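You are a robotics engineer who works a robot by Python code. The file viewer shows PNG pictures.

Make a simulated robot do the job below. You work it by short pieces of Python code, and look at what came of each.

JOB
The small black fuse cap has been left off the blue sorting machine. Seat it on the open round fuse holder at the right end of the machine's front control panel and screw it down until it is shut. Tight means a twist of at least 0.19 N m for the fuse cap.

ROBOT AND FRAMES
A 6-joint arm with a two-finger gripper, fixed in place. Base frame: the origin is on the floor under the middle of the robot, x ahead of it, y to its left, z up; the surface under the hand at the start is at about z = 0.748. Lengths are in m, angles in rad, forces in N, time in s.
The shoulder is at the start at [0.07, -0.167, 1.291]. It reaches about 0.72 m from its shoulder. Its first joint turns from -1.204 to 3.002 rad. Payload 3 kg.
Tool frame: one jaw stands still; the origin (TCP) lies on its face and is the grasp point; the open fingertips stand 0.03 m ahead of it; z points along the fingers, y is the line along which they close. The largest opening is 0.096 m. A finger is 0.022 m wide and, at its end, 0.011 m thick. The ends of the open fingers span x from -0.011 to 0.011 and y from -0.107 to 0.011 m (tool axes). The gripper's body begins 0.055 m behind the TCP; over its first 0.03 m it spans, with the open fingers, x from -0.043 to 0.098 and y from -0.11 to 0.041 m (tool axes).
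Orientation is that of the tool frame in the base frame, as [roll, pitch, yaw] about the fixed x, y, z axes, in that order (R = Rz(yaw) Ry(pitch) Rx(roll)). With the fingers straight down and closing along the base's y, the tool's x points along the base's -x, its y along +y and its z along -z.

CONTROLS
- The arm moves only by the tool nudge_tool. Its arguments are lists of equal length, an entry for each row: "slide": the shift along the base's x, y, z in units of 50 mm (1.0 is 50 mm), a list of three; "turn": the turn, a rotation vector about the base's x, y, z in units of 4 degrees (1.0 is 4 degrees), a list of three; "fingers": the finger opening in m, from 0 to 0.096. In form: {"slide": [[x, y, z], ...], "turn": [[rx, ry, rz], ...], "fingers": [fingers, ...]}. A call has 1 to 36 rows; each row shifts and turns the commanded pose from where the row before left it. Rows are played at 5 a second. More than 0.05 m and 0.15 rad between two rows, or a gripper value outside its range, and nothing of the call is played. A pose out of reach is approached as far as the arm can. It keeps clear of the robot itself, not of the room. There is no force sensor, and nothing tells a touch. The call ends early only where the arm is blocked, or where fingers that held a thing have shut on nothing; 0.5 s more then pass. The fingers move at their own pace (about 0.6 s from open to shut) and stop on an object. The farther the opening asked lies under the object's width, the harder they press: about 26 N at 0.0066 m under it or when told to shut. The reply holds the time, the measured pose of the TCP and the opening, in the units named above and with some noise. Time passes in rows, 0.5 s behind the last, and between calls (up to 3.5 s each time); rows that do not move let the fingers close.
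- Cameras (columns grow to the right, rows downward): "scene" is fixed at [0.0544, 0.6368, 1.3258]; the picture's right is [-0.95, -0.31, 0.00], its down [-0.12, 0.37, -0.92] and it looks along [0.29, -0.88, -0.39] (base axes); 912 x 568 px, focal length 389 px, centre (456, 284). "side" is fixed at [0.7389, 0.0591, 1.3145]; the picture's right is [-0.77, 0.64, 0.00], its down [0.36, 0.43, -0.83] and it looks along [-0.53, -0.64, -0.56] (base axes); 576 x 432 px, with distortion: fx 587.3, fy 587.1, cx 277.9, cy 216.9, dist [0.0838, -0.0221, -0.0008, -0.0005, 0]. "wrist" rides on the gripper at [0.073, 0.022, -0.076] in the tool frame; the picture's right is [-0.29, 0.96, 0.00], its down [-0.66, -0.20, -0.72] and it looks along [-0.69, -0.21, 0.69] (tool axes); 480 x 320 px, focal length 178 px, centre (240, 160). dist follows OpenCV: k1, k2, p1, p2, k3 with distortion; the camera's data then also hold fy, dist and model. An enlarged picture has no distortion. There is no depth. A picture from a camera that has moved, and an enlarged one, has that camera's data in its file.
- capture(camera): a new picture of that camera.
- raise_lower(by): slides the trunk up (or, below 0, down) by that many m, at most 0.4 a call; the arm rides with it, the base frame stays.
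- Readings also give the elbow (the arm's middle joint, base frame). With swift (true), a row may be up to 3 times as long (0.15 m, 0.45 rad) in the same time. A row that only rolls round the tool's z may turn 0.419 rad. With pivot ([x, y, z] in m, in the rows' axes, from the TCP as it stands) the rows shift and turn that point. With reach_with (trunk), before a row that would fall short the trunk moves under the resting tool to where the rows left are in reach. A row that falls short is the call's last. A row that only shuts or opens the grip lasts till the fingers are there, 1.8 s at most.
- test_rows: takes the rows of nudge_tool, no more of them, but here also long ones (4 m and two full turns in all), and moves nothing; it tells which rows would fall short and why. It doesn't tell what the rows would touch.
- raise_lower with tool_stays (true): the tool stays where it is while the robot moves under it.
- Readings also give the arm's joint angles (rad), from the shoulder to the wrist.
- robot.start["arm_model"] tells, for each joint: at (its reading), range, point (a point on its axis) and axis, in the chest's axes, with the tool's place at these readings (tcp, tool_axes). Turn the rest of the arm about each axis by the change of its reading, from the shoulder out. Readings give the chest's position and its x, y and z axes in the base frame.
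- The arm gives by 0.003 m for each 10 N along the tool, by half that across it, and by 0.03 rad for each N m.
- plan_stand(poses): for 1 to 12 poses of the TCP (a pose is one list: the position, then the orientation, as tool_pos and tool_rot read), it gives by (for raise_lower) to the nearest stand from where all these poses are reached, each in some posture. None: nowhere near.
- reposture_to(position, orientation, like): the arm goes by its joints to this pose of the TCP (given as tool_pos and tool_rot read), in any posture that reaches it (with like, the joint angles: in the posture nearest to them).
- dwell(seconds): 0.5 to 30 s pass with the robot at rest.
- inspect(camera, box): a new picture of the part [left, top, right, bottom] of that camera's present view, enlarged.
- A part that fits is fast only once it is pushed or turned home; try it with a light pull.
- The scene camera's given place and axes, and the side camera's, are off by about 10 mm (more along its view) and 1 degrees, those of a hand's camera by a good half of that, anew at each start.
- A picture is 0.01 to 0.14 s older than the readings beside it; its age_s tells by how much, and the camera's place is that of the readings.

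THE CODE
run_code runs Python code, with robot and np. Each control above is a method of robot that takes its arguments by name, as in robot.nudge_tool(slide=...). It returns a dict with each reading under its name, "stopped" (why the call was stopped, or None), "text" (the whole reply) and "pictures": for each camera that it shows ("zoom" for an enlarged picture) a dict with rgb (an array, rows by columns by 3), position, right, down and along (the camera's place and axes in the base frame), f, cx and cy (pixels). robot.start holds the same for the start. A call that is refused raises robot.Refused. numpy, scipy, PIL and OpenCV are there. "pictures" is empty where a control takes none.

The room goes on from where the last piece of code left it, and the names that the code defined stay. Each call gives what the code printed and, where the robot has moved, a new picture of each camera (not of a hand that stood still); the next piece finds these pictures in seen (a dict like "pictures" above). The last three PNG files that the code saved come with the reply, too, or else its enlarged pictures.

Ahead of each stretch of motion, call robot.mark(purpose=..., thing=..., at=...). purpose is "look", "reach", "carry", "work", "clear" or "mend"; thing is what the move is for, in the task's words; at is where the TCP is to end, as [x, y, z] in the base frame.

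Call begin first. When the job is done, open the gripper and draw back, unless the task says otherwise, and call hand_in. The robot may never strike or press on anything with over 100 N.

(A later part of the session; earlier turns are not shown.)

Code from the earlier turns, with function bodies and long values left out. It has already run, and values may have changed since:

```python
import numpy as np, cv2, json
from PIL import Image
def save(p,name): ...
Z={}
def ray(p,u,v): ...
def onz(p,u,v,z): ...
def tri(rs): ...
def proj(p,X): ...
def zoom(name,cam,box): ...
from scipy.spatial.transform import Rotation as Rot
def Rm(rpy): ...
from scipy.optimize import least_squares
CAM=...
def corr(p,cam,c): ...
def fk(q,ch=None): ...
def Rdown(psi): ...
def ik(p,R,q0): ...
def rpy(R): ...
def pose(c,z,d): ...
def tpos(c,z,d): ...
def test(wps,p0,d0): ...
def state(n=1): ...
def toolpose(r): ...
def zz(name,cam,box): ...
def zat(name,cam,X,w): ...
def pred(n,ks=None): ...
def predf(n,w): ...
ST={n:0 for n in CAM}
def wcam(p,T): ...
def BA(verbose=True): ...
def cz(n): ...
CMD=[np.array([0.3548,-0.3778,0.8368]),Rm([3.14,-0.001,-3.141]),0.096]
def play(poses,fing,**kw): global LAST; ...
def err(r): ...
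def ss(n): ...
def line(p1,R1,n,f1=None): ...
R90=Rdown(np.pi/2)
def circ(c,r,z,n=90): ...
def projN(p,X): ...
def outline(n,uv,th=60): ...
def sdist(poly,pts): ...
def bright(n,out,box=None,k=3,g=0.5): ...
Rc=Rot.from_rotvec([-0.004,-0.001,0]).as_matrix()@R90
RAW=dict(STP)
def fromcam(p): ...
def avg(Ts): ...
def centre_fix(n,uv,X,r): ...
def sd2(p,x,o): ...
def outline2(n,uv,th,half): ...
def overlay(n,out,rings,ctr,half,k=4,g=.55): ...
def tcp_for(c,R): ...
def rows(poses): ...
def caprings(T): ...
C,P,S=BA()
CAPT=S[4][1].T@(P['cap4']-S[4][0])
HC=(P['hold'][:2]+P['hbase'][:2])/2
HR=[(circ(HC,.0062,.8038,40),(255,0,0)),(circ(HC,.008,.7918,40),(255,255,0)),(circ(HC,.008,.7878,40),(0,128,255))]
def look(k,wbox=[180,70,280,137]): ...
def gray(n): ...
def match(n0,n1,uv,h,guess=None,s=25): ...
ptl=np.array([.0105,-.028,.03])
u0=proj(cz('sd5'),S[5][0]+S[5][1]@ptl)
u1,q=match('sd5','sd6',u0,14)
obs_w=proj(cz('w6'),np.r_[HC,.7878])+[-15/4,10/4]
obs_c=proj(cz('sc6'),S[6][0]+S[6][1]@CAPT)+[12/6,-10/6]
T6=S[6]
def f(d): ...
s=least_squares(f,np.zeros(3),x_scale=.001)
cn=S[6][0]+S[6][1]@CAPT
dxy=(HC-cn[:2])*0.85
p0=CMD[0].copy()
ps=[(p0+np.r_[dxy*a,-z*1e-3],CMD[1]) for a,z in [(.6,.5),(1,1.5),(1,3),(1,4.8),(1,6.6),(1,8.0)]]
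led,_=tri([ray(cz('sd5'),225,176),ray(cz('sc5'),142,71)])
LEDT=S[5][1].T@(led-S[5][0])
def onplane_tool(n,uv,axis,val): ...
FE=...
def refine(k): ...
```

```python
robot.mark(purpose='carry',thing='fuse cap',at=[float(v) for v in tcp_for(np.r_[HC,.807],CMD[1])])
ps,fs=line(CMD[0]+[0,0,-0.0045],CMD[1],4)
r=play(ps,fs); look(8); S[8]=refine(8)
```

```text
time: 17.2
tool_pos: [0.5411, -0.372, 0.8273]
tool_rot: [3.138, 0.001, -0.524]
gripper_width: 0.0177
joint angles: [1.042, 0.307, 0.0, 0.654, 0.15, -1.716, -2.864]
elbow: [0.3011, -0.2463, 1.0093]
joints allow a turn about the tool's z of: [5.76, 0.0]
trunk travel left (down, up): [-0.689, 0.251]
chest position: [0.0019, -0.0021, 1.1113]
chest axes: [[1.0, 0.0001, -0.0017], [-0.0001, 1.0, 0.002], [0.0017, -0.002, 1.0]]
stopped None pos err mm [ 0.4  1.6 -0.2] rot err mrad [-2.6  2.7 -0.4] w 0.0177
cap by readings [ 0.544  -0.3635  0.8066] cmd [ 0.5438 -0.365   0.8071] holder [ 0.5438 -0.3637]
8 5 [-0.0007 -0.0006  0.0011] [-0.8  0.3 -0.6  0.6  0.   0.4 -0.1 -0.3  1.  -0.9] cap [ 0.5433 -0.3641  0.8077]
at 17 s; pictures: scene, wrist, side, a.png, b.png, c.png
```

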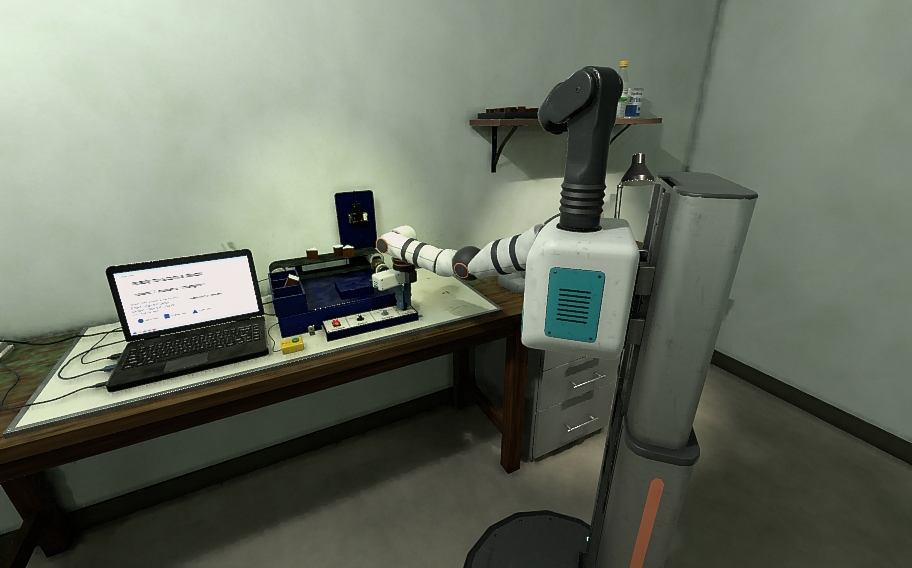

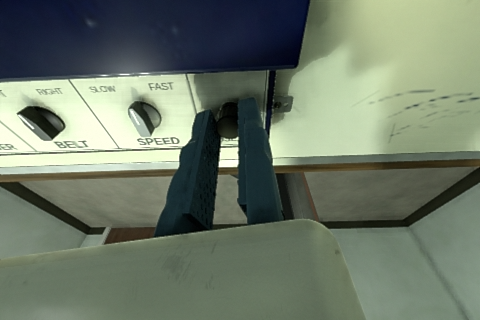

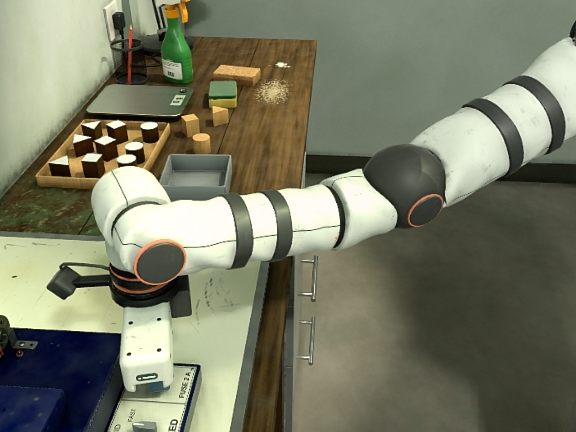

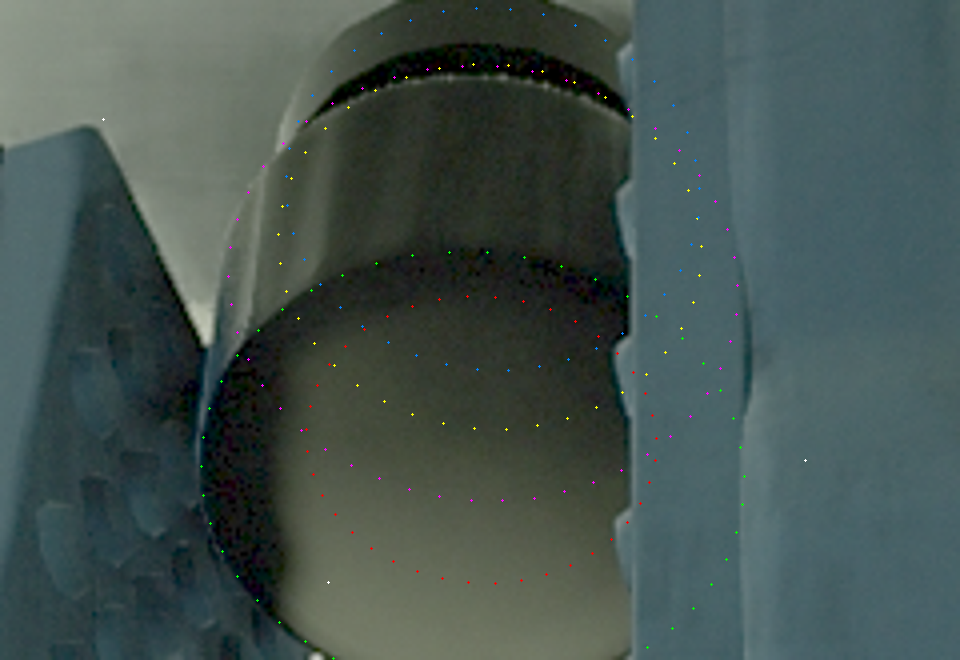

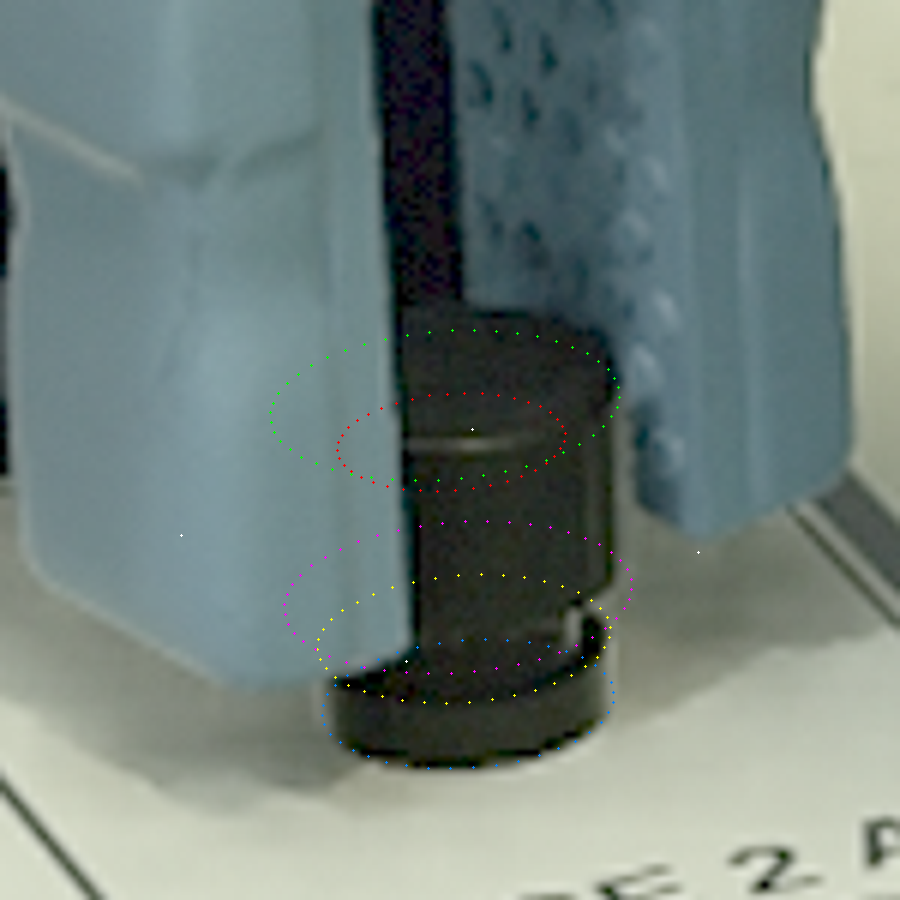

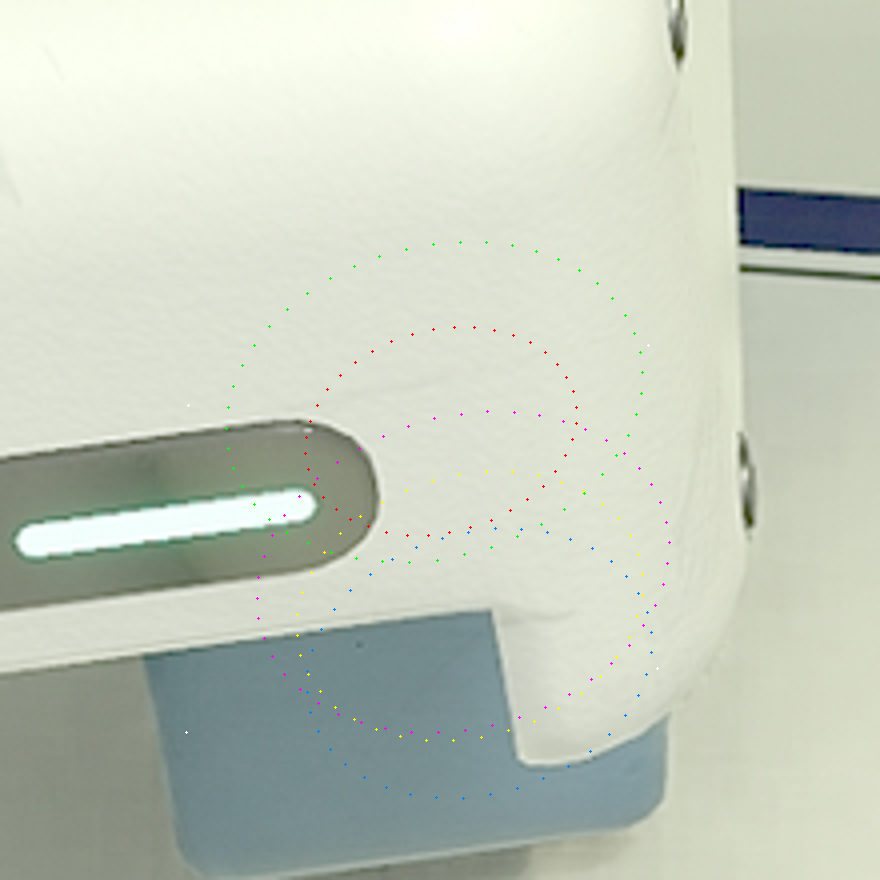

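```python
ok=True
for nm,a,b in [('motor face',('sd_mach',14,172),('sc_mach',562,307)),('motor bracket',('sd_mach',36,154),('sc_mach',580,317)),('box corner',('sd_mach',165,318),('sc_panel',408,83))]:
    X,e=tri([ray(cz(a[0]),*a[1:]),ray(cz(b[0]),*b[1:])]); dist=np.linalg.norm(X[:2]-HC); print(nm,X.round(3),np.round(e,4),round(dist,3))
    if dist<0.125 and X[2]>0.865: ok=False
DEG=150.
def screw_rows(d1,pitch,step=8.0,ramp=2):
    n=int(np.ceil(abs(d1-DEG)/step))+ramp
    wts=np.minimum(1,np.minimum(np.arange(1,n+1),np.arange(n,0,-1))/(ramp+1)); s_=np.cumsum(wts)/wts.sum()
    c=CMD[0]+CMD[1]@CAPT; out=[]
    for a in s_:
        R=Rdown(np.radians(DEG+(d1-DEG)*a)); out.append((tcp_for(c+[0,0,pitch*(d1-DEG)*a/360],R),R))
    return out
ps=screw_rows(-60,0.0012); t=robot.test_rows(**rows(ps))['text']; print(len(ps),t,ok)
if ok and 'every row' in t:
    robot.mark(purpose='work',thing='fuse cap',at=[float(v) for v in ps[-1][0]])
    r=play(ps,[.011]*len(ps)); DEG=-60.; look(9,[180,80,280,147])
```

```text
motor face [ 0.661 -0.467  0.864] [0.0018 0.0018] 0.157
motor bracket [ 0.65  -0.484  0.851] [0.0006 0.0006] 0.161
box corner [ 0.645 -0.363  0.857] [0.0007 0.0007] 0.102
29 every row is in reach True
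time: 23.4
tool_pos: [0.5512, -0.3564, 0.827]
tool_rot: [-3.14, -0.003, 2.103]
gripper_width: 0.0177
joint angles: [1.1, 0.269, 0.0, 0.553, 0.122, -1.669, 0.808]
elbow: [0.3077, -0.2407, 1.0234]
joints allow a turn about the tool's z of: [2.094, -3.84]
trunk travel left (down, up): [-0.689, 0.251]
chest position: [0.0017, -0.0021, 1.1113]
chest axes: [[1.0, 0.0, -0.0016], [0.0, 1.0, 0.0021], [0.0016, -0.0021, 1.0]]
stopped None pos err mm [0.5 2.6 0.2] rot err mrad [1.8 2.9 8.6] w 0.0177
cap by readings [ 0.5441 -0.3623  0.8066] cmd [ 0.5438 -0.365   0.8064] holder [ 0.5438 -0.3637]
at 23 s; pictures: scene, wrist, side, a.png, b.png, c.png
```

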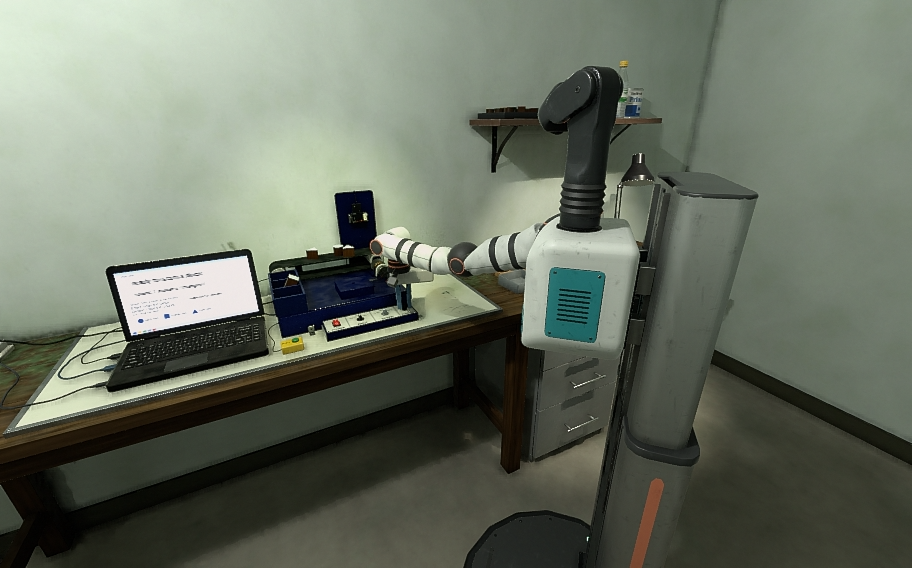

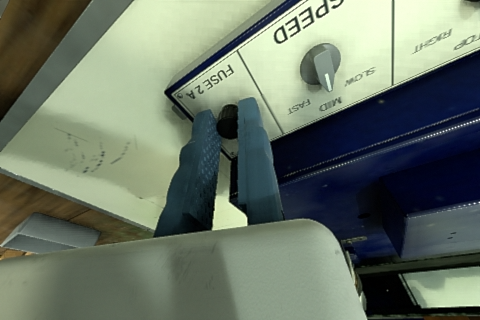

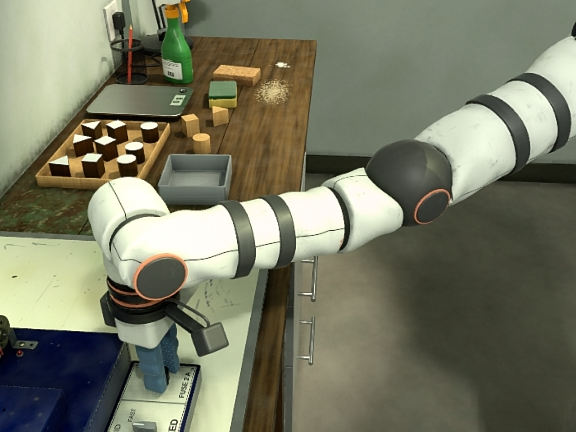

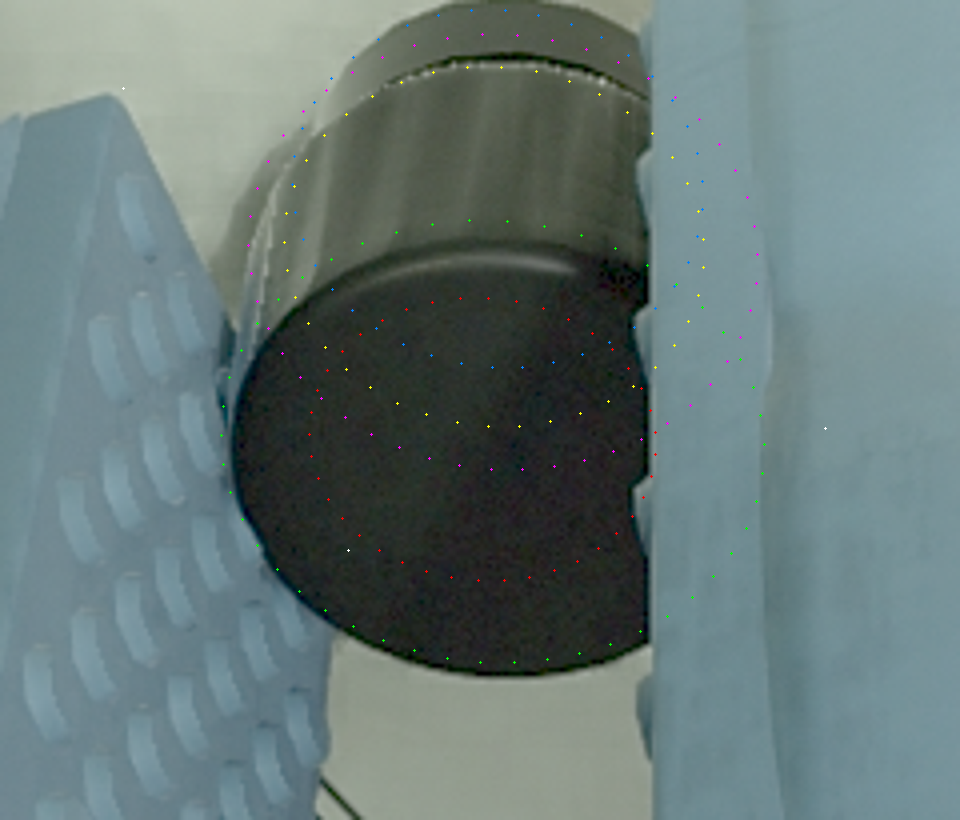

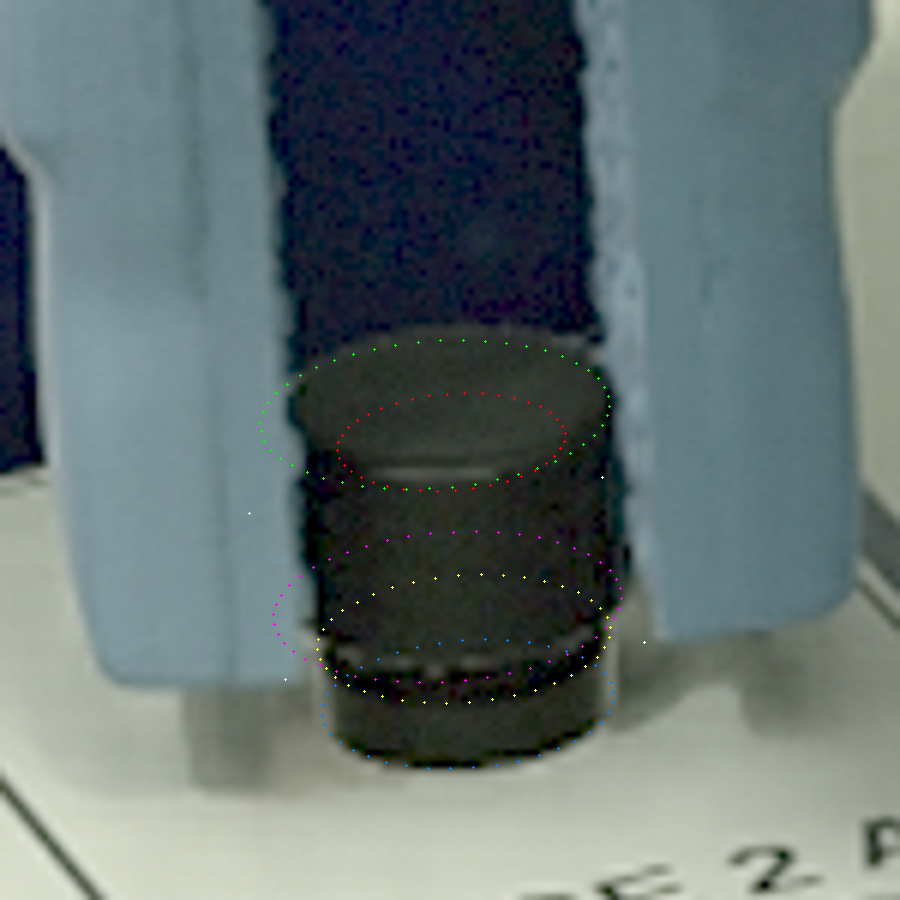

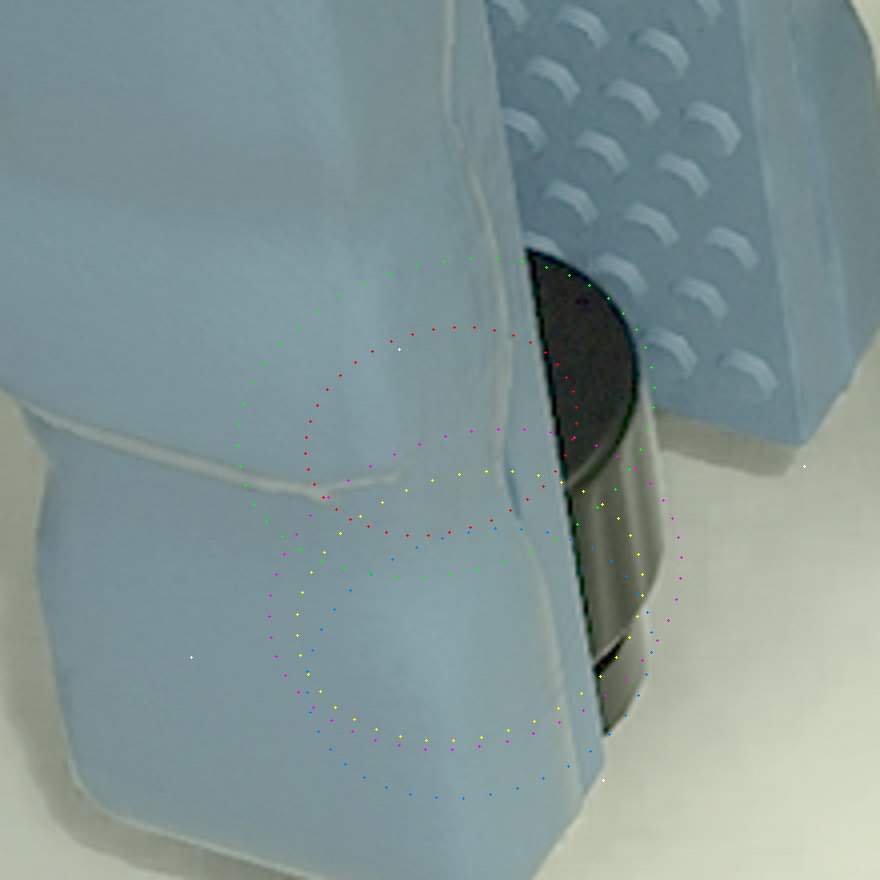

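```python
from scipy.ndimage import map_coordinates, gaussian_filter1d
def toolcam(n): return corr(wcam(Z[n],(np.zeros(3),np.eye(3))),'wrist',C[2])
def wavg(name,box=[200,92,260,142],n=6):
    a=[np.asarray(zz(name,'wrist',box)['rgb']).astype(float) for _ in range(n)]
    Z[name]=dict(Z[name]); Z[name]['rgb']=np.mean(a,0); return np.std(a,0).mean()
def unwrap(n,ct):
    p=toolcam(n); g=np.asarray(Z[n]['rgb']).astype(float).mean(2); a=np.radians(np.arange(-50,60,.25)); out=[]
    for z in np.linspace(.002,.009,40):
        X=np.c_[ct[0]+.0094*np.cos(a),ct[1]+.0094*np.sin(a),np.full(len(a),ct[2]+z)]; uv=projN(p,X)-.5
        out.append(map_coordinates(g,[uv[:,1],uv[:,0]],order=1))
    o=np.array(out); o=o/gaussian_filter1d(o.mean(0),40); return np.clip(128+(o-1)*350,0,255).astype(np.uint8)
print(wavg('r9'))
def yawlag(k):
    a=[Rot.from_matrix(t[1]@CMD[1].T).as_rotvec()[2]*1e3 for t in (RAW[k],fromcam(Z[f'w{k}']))]; print('yaw lag mrad',np.round(a,1)); return a
yawlag(9)
ct9=CAPT+[-.0006,0.0002,-.0005]
im=np.vstack([unwrap('w4_cap',CAPT),unwrap('w7',CAPT),unwrap('w8',CAPT),unwrap('w9',ct9),unwrap('r9',ct9)])
Image.fromarray(im).resize((880,400)).save('a.png'); bright('r9','b.png',None,2,.5)
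ims=[np.array(bright(n,'c.png',[385,300,465,395],5,.45)) for n in ('sc8','sc9')]; Image.fromarray(np.hstack(ims)).save('c.png')
```

```text
2.9179681897617584
yaw lag mrad [8.6 7.8]
at 23 s; pictures: a.png, b.png, c.png
```

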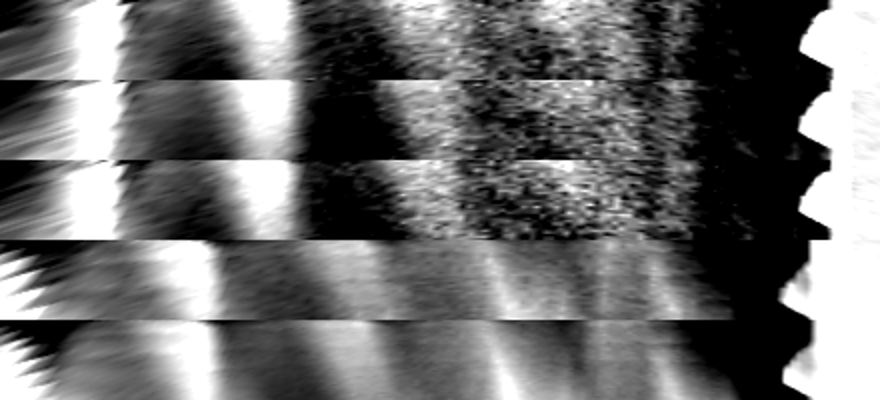

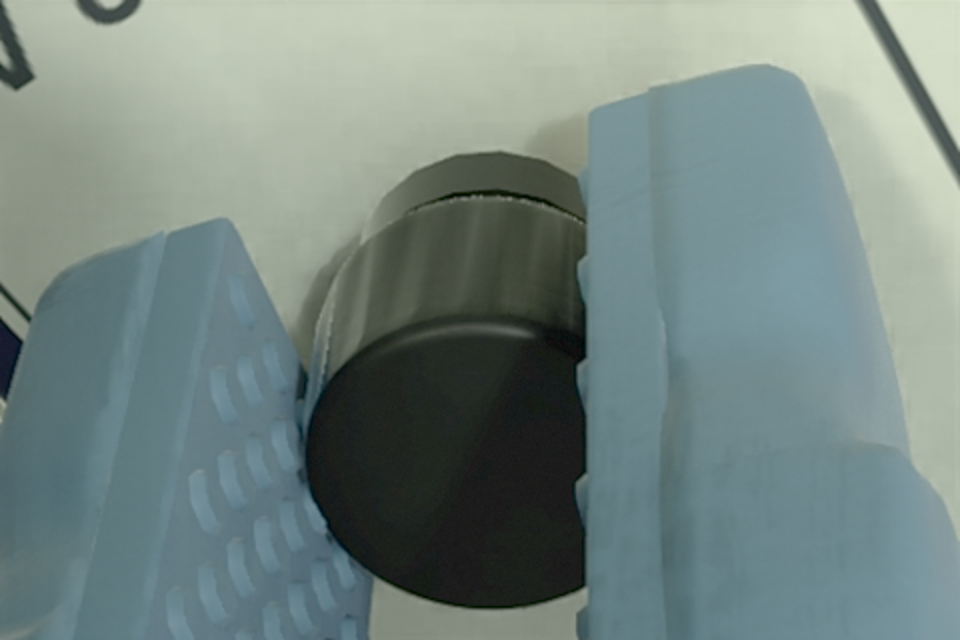

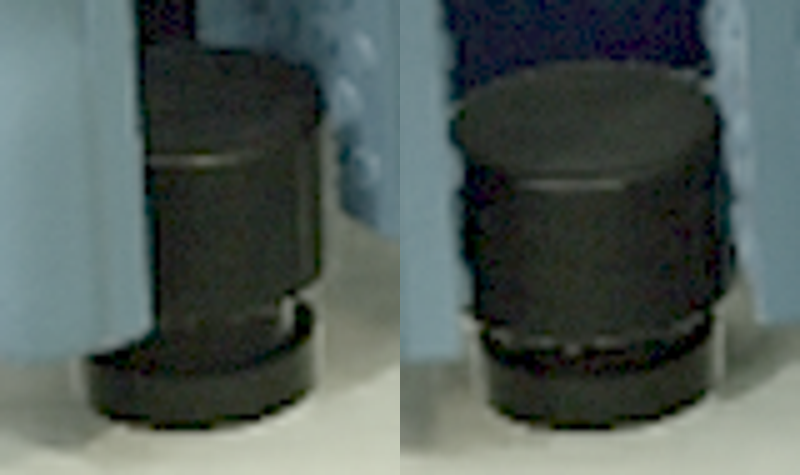

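```python
ps=screw_rows(-130,0.003); t=robot.test_rows(**rows(ps))['text']; print(len(ps),t)
if 'every row' in t:
    robot.mark(purpose='work',thing='fuse cap',at=[float(v) for v in ps[-1][0]])
    r=play(ps,[.011]*len(ps)); DEG=-130.; look(10,[180,80,280,147]); yawlag(10); wavg('r10')
    im=np.vstack([unwrap('w8',CAPT),unwrap('r9',ct9),unwrap('r10',ct9)])
    ims=[np.array(bright(n,'b.png',[130,50,320,320],3,.5)) for n in ('r9','r10')]
    Image.fromarray(im).resize((880,240)).save('a.png');Image.fromarray(np.hstack(ims)).save('b.png')
```

```text
11 every row is in reach
time: 26.0
tool_pos: [0.5522, -0.3688, 0.8282]
tool_rot: [-3.137, -0.002, 0.875]
gripper_width: 0.0177
joint angles: [1.182, 0.286, 0.0, 0.394, 0.108, -1.59, 2.004]
elbow: [0.3133, -0.241, 1.0419]
joints allow a turn about the tool's z of: [0.873, -4.887]
trunk travel left (down, up): [-0.689, 0.251]
chest position: [0.0016, -0.0023, 1.1113]
chest axes: [[1.0, -0.0002, -0.0014], [0.0002, 1.0, 0.0023], [0.0014, -0.0023, 1.0]]
stopped None pos err mm [0.5 0.6 2. ] rot err mrad [4.5 2.2 2.3] w 0.0177
cap by readings [ 0.5438 -0.3638  0.8075] cmd [ 0.5438 -0.365   0.8058] holder [ 0.5438 -0.3637]
yaw lag mrad [2.3 2.7]
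at 26 s; pictures: scene, wrist, side, r10.png, a.png, b.png
```

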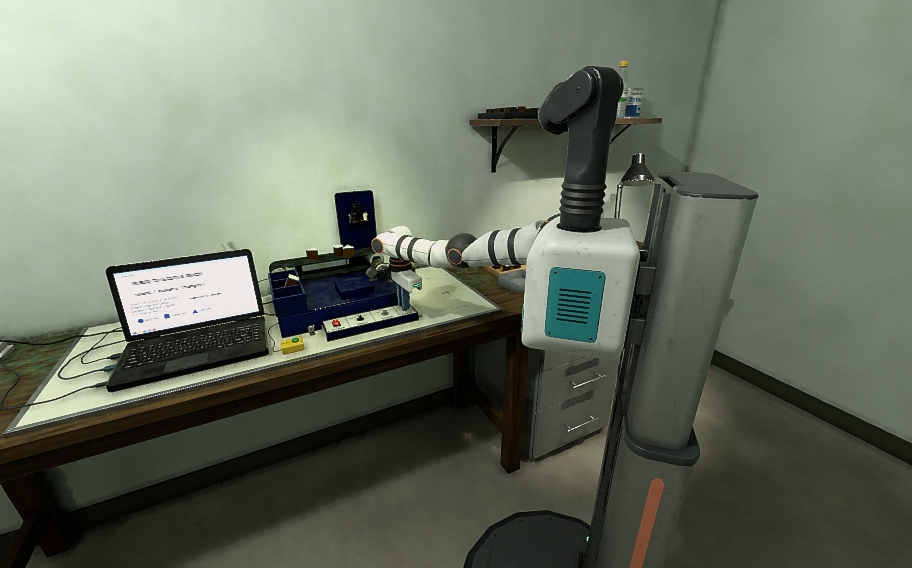

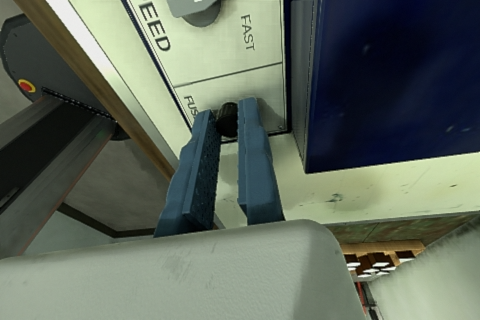

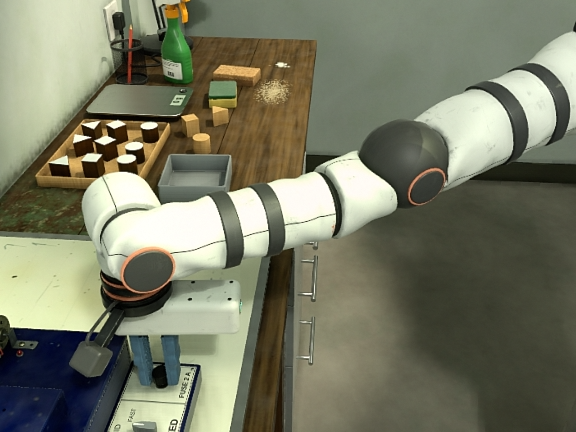

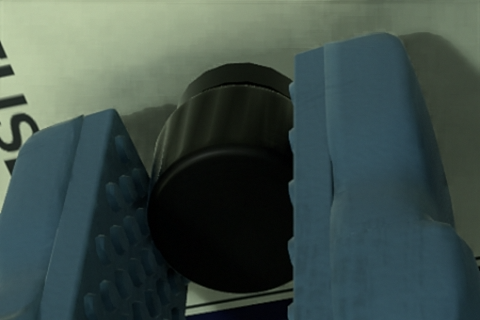

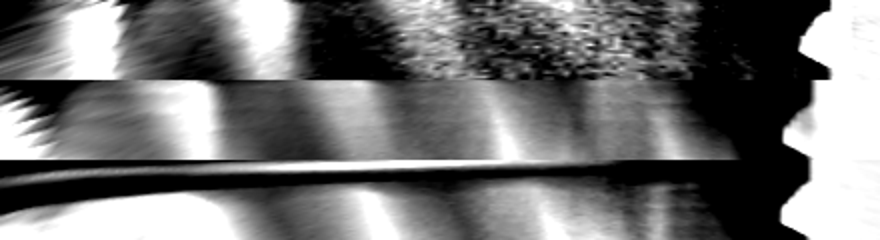

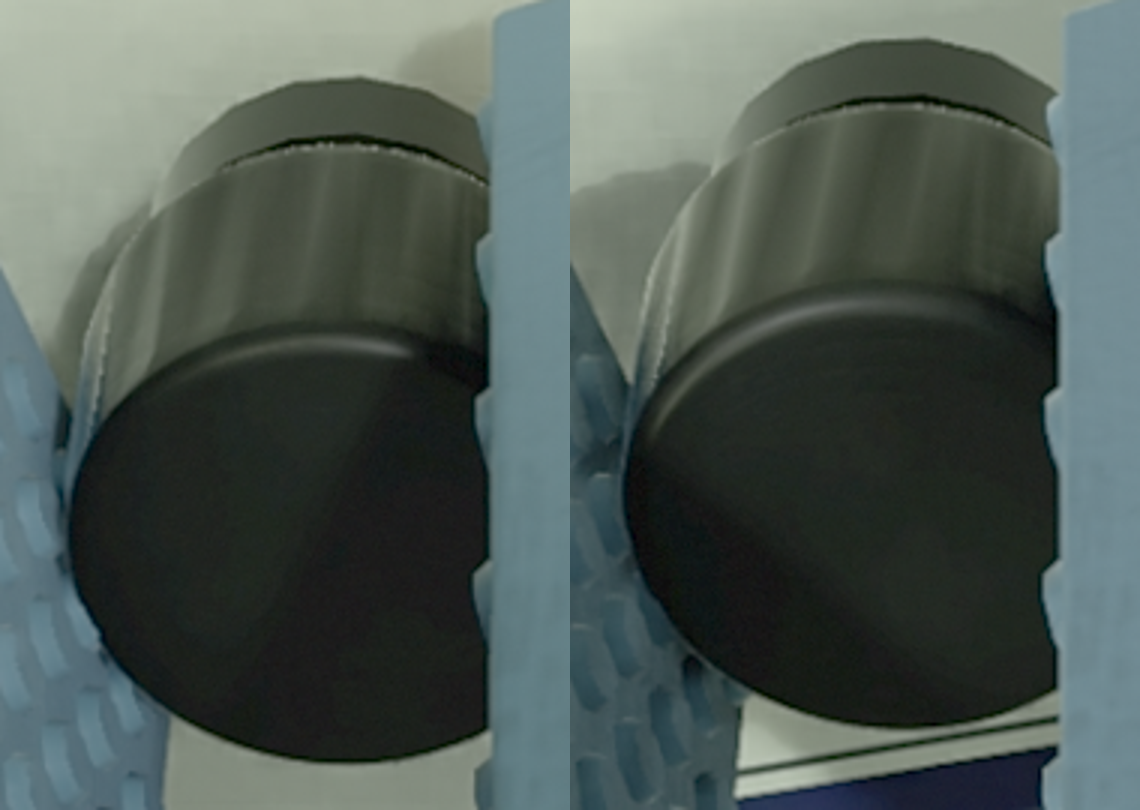

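```python
def zavg(name,cam,box,n=8):
    a=[np.asarray(robot.inspect(camera=cam,box=box)['pictures']['zoom']['rgb']).astype(float) for _ in range(n-1)]
    p=dict(robot.inspect(camera=cam,box=box)['pictures']['zoom']); p['rgb']=np.mean(a+[np.asarray(p['rgb']).astype(float)],0); Z[name]=p; CAM[name]=cam
zavg('S10','side',[110,335,206,407]); zavg('C10','scene',[360,270,456,330])
def wring(z): return [(circ(HC,.0093,z-.0006,48),(0,255,0)),(circ(HC,.0094,z-.0113,48),(255,0,255))]
overlay('S10','a.png',HR[1:]+wring(.806)+caprings(S[10])[2:],[*HC,.8],110,4,.45)
bright('C10','b.png',[340,260,520,420],5,.5)
bright('S10','c.png',[235,165,375,335],6,.4);
```

```text
at 26 s; pictures: a.png, b.png, c.png
```

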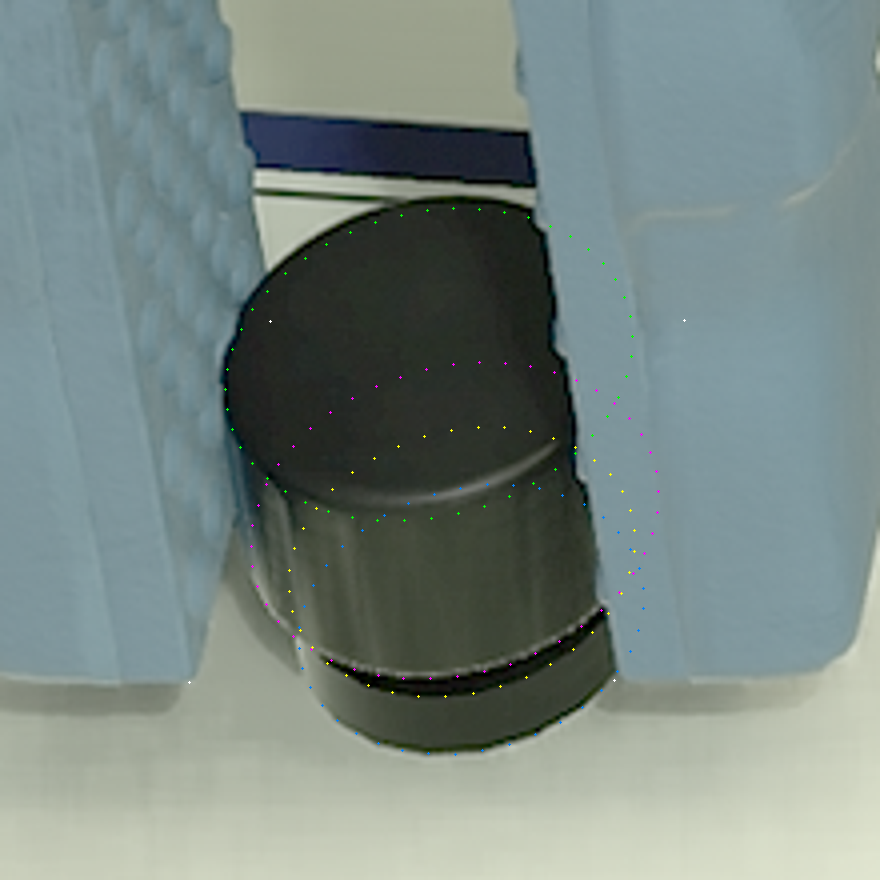

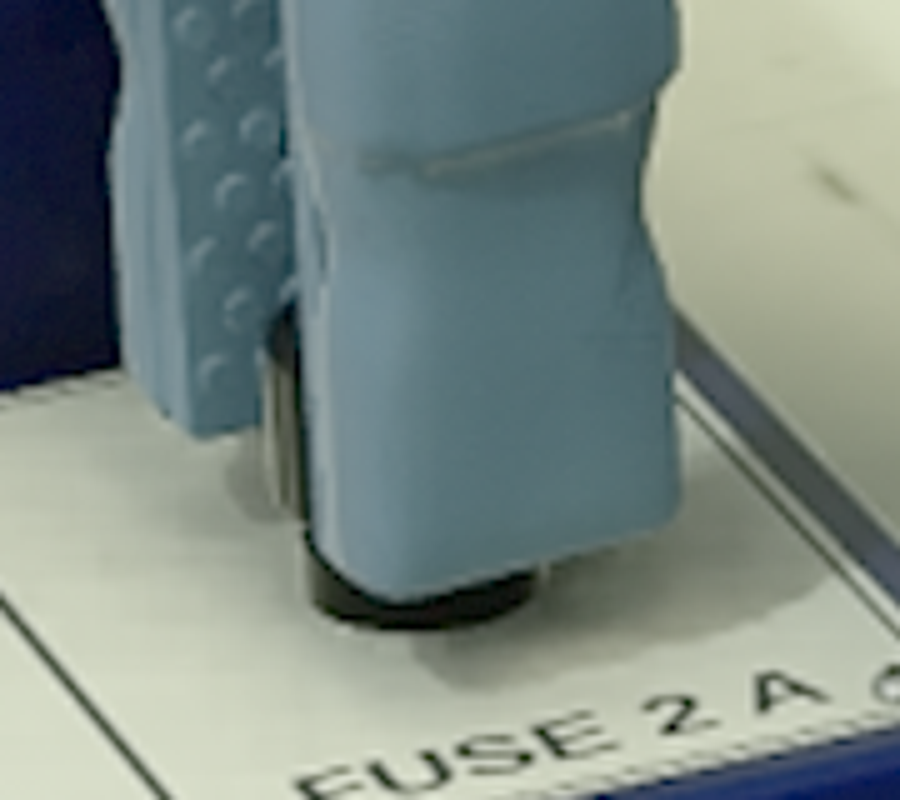

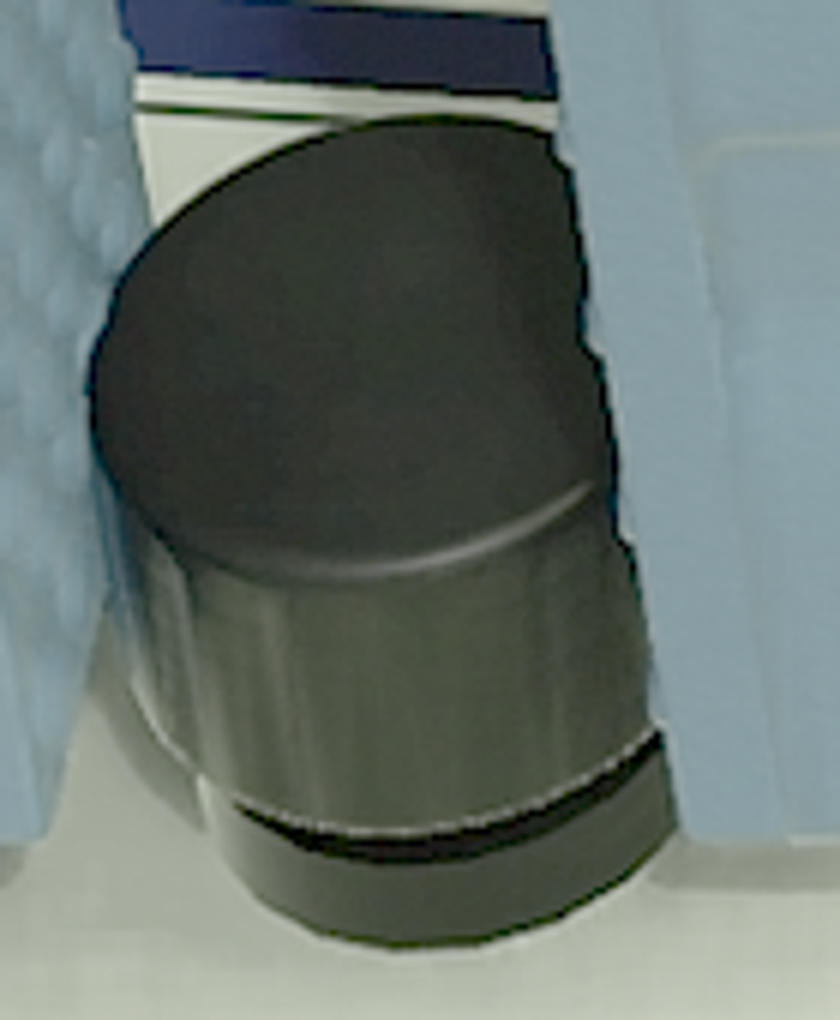

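```python
ps=screw_rows(-139,0.002,step=5,ramp=1)
robot.mark(purpose='work',thing='fuse cap',at=[float(v) for v in ps[-1][0]])
r=play(ps,[0.0]*len(ps)); DEG=-139.; look(11,[180,80,280,147]); yawlag(11); wavg('r11'); zavg('S11','side',[110,335,206,407])
def cmp(a,b):
    ims=[np.array(bright(n,'b.png',[130,50,320,320],3,.5)) for n in (f'r{a}',f'r{b}')]
    im2=[np.array(bright(n,'c.png',[235,165,375,335],4,.4)) for n in (f'S{a}',f'S{b}')]
    im=np.vstack([unwrapW(f'S{a}'),unwrapW(f'S{b}')])
    Image.fromarray(im).resize((960,240)).save('a.png');Image.fromarray(np.hstack(ims)).save('b.png');Image.fromarray(np.hstack(im2)).save('c.png')
def unwrapW(n,a0=15,a1=135):
    p=cz(n); g=np.asarray(Z[n]['rgb']).astype(float).mean(2); a=np.radians(np.arange(a0-20,a1-20,.25)); out=[]
    for z in np.linspace(.8035,.7965,40):
        uv=projN(p,np.c_[HC[0]+.0094*np.cos(a),HC[1]+.0094*np.sin(a),np.full(len(a),z)])-.5
        out.append(map_coordinates(g,[uv[:,1],uv[:,0]],order=1))
    o=np.array(out); o=o/gaussian_filter1d(o.mean(0),40); return np.clip(128+(o-1)*400,0,255).astype(np.uint8)
cmp(10,11)
```

```text
time: 27.0
tool_pos: [0.5508, -0.3702, 0.828]
tool_rot: [-3.137, 0.003, 0.715]
gripper_width: 0.0177
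joint angles: [1.208, 0.286, 0.0, 0.342, 0.098, -1.567, 2.157]
elbow: [0.3155, -0.2399, 1.0461]
joints allow a turn about the tool's z of: [0.873, -5.061]
trunk travel left (down, up): [-0.689, 0.251]
chest position: [-0.0008, -0.0018, 1.1113]
chest axes: [[1.0, 0.0001, -0.0008], [0.0, 1.0, 0.0017], [0.0008, -0.0017, 1.0]]
stopped None pos err mm [-0.1  0.4  1.9] rot err mrad [ 1.5  5.3 -0.6] w 0.0177
cap by readings [ 0.544  -0.3641  0.8076] cmd [ 0.5438 -0.365   0.8058] holder [ 0.5438 -0.3637]
yaw lag mrad [-0.6 -0.1]
at 27 s; pictures: scene, wrist, side, a.png, b.png, c.png
```

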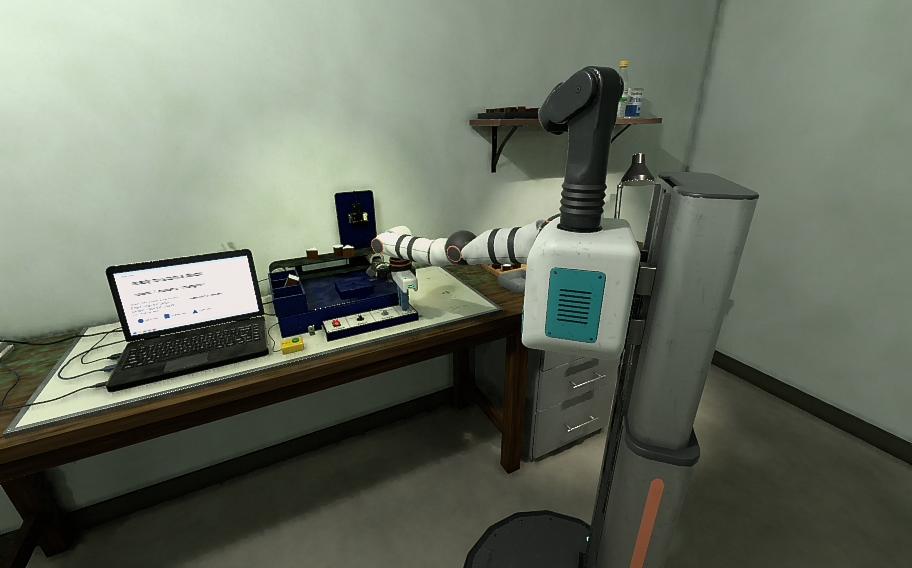

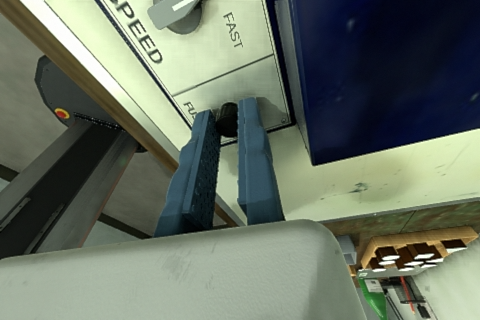

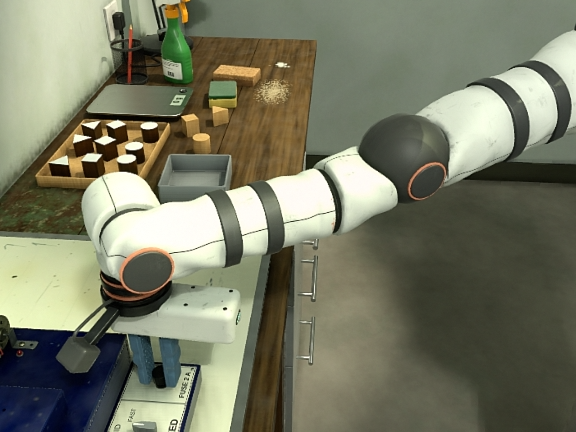

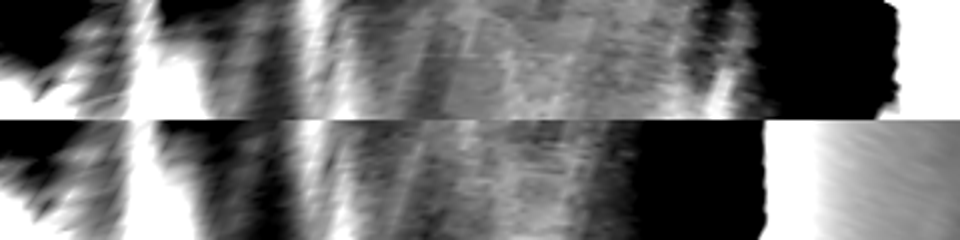

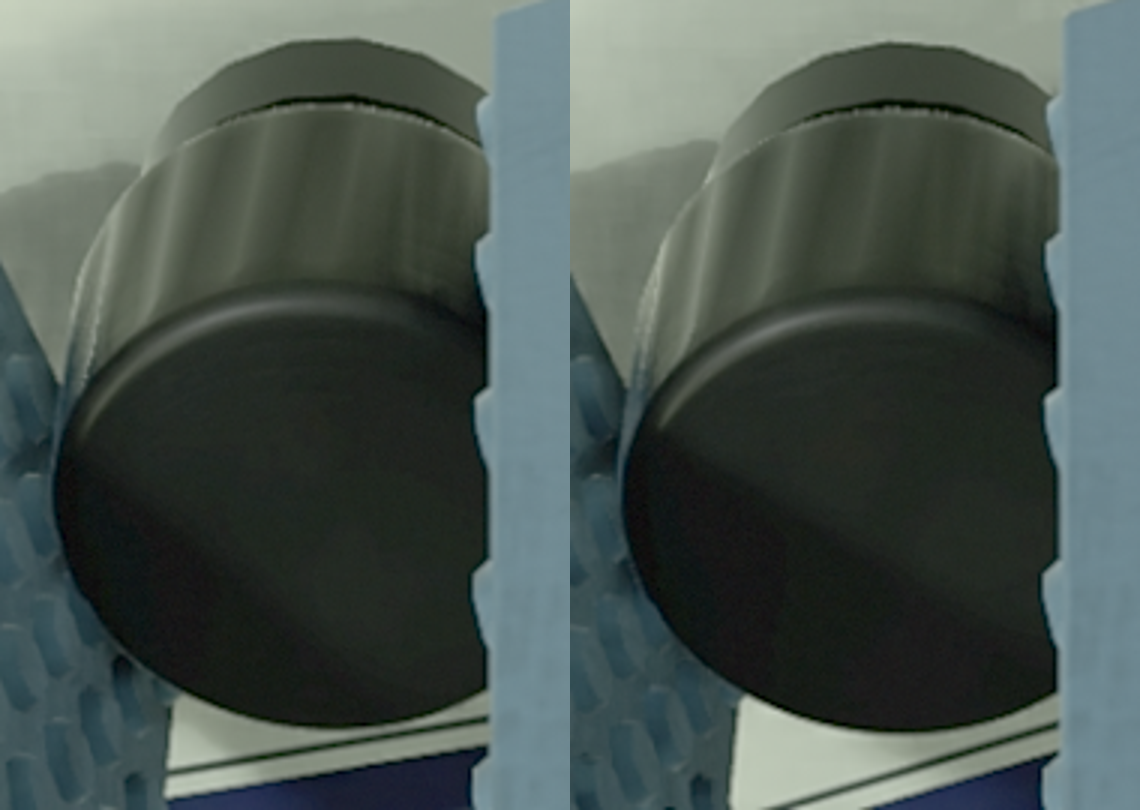

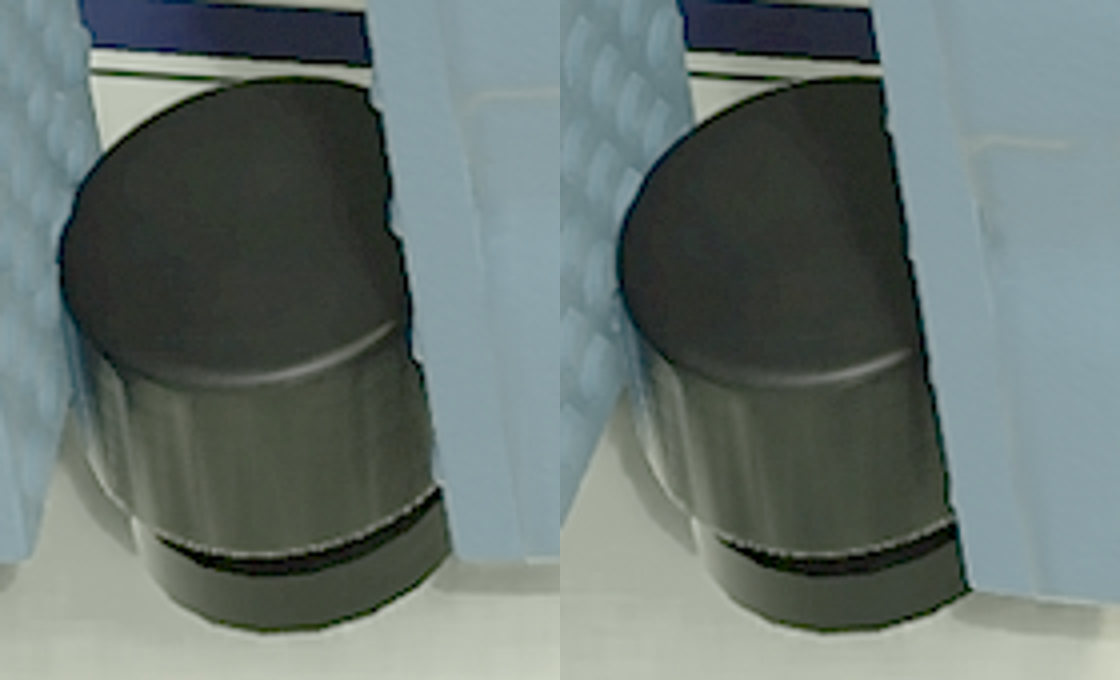

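```python
J={0:[-0.241,1.447,0,2.082,1.344,-1.422,0.511],1:[-0.243,1.452,0,2.08,1.349,-1.419,0.511],2:[0.524,0.763,0,1.253,0.675,-1.854,-1.794],3:[0.534,0.712,0,1.166,0.611,-1.78,-1.834],4:[0.545,0.71,0,1.145,0.604,-1.775,-1.847],
5:[1.047,0.311,0,0.716,0.157,-1.78,-2.857],6:[1.059,0.314,0,0.668,0.155,-1.745,-2.868],7:[1.045,0.309,0,0.663,0.155,-1.726,-2.864],8:[1.042,0.307,0,0.654,0.15,-1.716,-2.864],
9:[1.1,0.269,0,0.553,0.122,-1.669,0.808],10:[1.182,0.286,0,0.394,0.108,-1.59,2.004],11:[1.208,0.286,0,0.342,0.098,-1.567,2.157]}
PE={2:[-.7,1.3,-1.1],3:[.5,2.6,-.3],4:[-.8,-.1,.1],5:[-1,2.4,-.5],6:[.8,1.8,.6],7:[-.3,2.8,-.4],8:[.4,1.6,-.2],9:[.5,2.6,.2],10:[.5,.6,2],11:[-.1,.4,1.9]}
RC={2:R90,3:Rc,4:Rc,**{k:Rdown(np.radians(150)) for k in (5,6,7,8)},9:Rdown(np.radians(-60)),10:Rdown(np.radians(-130)),11:Rdown(np.radians(-139))}
CH=(np.array([.0015,-.0021,1.1113]),np.array([[1,0,-.0014],[0,1,.0021],[.0014,-.0021,1]]).T)
for k in PE:
    p,R=fk(np.array(J[k])); o=p-S[k][0]; ro=Rot.from_matrix(R@S[k][1].T).as_rotvec()
    print(k,'fk-meas',(o*1e3).round(1),(ro*1e3).round(1))
om=np.mean([fk(np.array(J[k]))[0]-S[k][0] for k in range(5,12)],0); rm=np.mean([Rot.from_matrix(fk(np.array(J[k]))[1]@S[k][1].T).as_rotvec() for k in range(5,12)],0)
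for k in PE:
    q,e=ik(RAW[k][0]-np.array(PE[k])/1e3+om+[0,.0013,0],Rot.from_rotvec(rm).as_matrix()@RC[k],J[k]); print(k,((np.array(J[k])-q)*1e3).round(0),round(e,4))
# cap pose in the wrist pictures: top ellipse and ribs
def capfit(n,ztop,pts):
    p=toolcam(n)
    s=least_squares(lambda x:sdist(projN(p,circ(x,.0094,ztop+.0006)),np.array(pts,float)),CAPT[:2],x_scale=.001); return np.r_[s.x,ztop]
def b3(pts): return [(130+u/3,50+v/3) for u,v in pts]
c9=capfit('r9',S[9][0][2]-.8063,b3([(69,545),(340,762),(170,700),(470,733)]))
c10=capfit('r10',S[10][0][2]-.8063,b3([(54,495),(335,726),(175,678),(470,695)]))
c11=capfit('r11',S[11][0][2]-.8063,b3([(53,500),(335,731),(172,680),(470,699)]))
print(c9,c10,c11)
im=np.vstack([unwrap('w8',CAPT),unwrap('r9',c9),unwrap('r10',c10),unwrap('r11',c11)]); Image.fromarray(im).resize((880,400)).save('a.png')
ims=[np.array(bright(n,'b.png',[235,165,375,335],4,.45)) for n in ('sd9','S10')]; Image.fromarray(np.hstack(ims)).save('b.png')
ims=[np.array(bright(n,'c.png',[385,300,465,395],4,.45)) for n in ('sc8','sc9','C10')]; Image.fromarray(np.hstack(ims)).save('c.png')
```

```text
2 fk-meas [0.6 3.1 1.8] [-2.9 -1.   1.4]
3 fk-meas [0.8 3.3 1.5] [-2.5 -1.4  0.9]
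4 fk-meas [1.1 4.1 1.3] [-1.9 -0.2  2.6]
5 fk-meas [0.1 2.5 1.1] [-2.9  1.5 -1.2]
6 fk-meas [0.3 2.9 1.2] [-2.5  0.   0.4]
7 fk-meas [0.3 3.3 1.8] [-3.4  1.2  0.7]
8 fk-meas [0.2 3.8 1.2] [-1.7  0.6  0.6]
9 fk-meas [0.  2.7 1.5] [-2.1  0.3  2. ]
10 fk-meas [0.2 2.6 0.7] [-5.1 -0.5 -1. ]
11 fk-meas [0.3 2.7 0.2] [-2.7  1.   0.5]
2 [-2.  2.  0.  2.  7. -1.  5.] 0.0
3 [ 1. -1.  0.  5.  4. -5.  8.] 0.0
4 [ 5. -2.  0. -4.  0. -3.  2.] 0.0
5 [-7.  0.  0. 12.  4. -5.  2.] 0.0
6 [ 4.  1.  0. -5.  2.  2. -3.] 0.0
7 [ 1. -1.  0. -1.  2.  0. -0.] 0.0
8 [-1. -1.  0.  5. -3. -6.  1.] 0.0
9 [ 5. -1.  0. -7.  1. -2. -9.] 0.0
10 [  9.   2.   0. -12.   1.   2.  -4.] 0.0
11 [ 42.  -1.   0. -77. -12.  31.  -7.] 0.0
[-0.00262053 -0.00904842  0.02065362] [-0.00165438 -0.00926005  0.02158435] [-0.00189168 -0.00938621  0.02165041]
at 27 s; pictures: a.png, b.png, c.png
```

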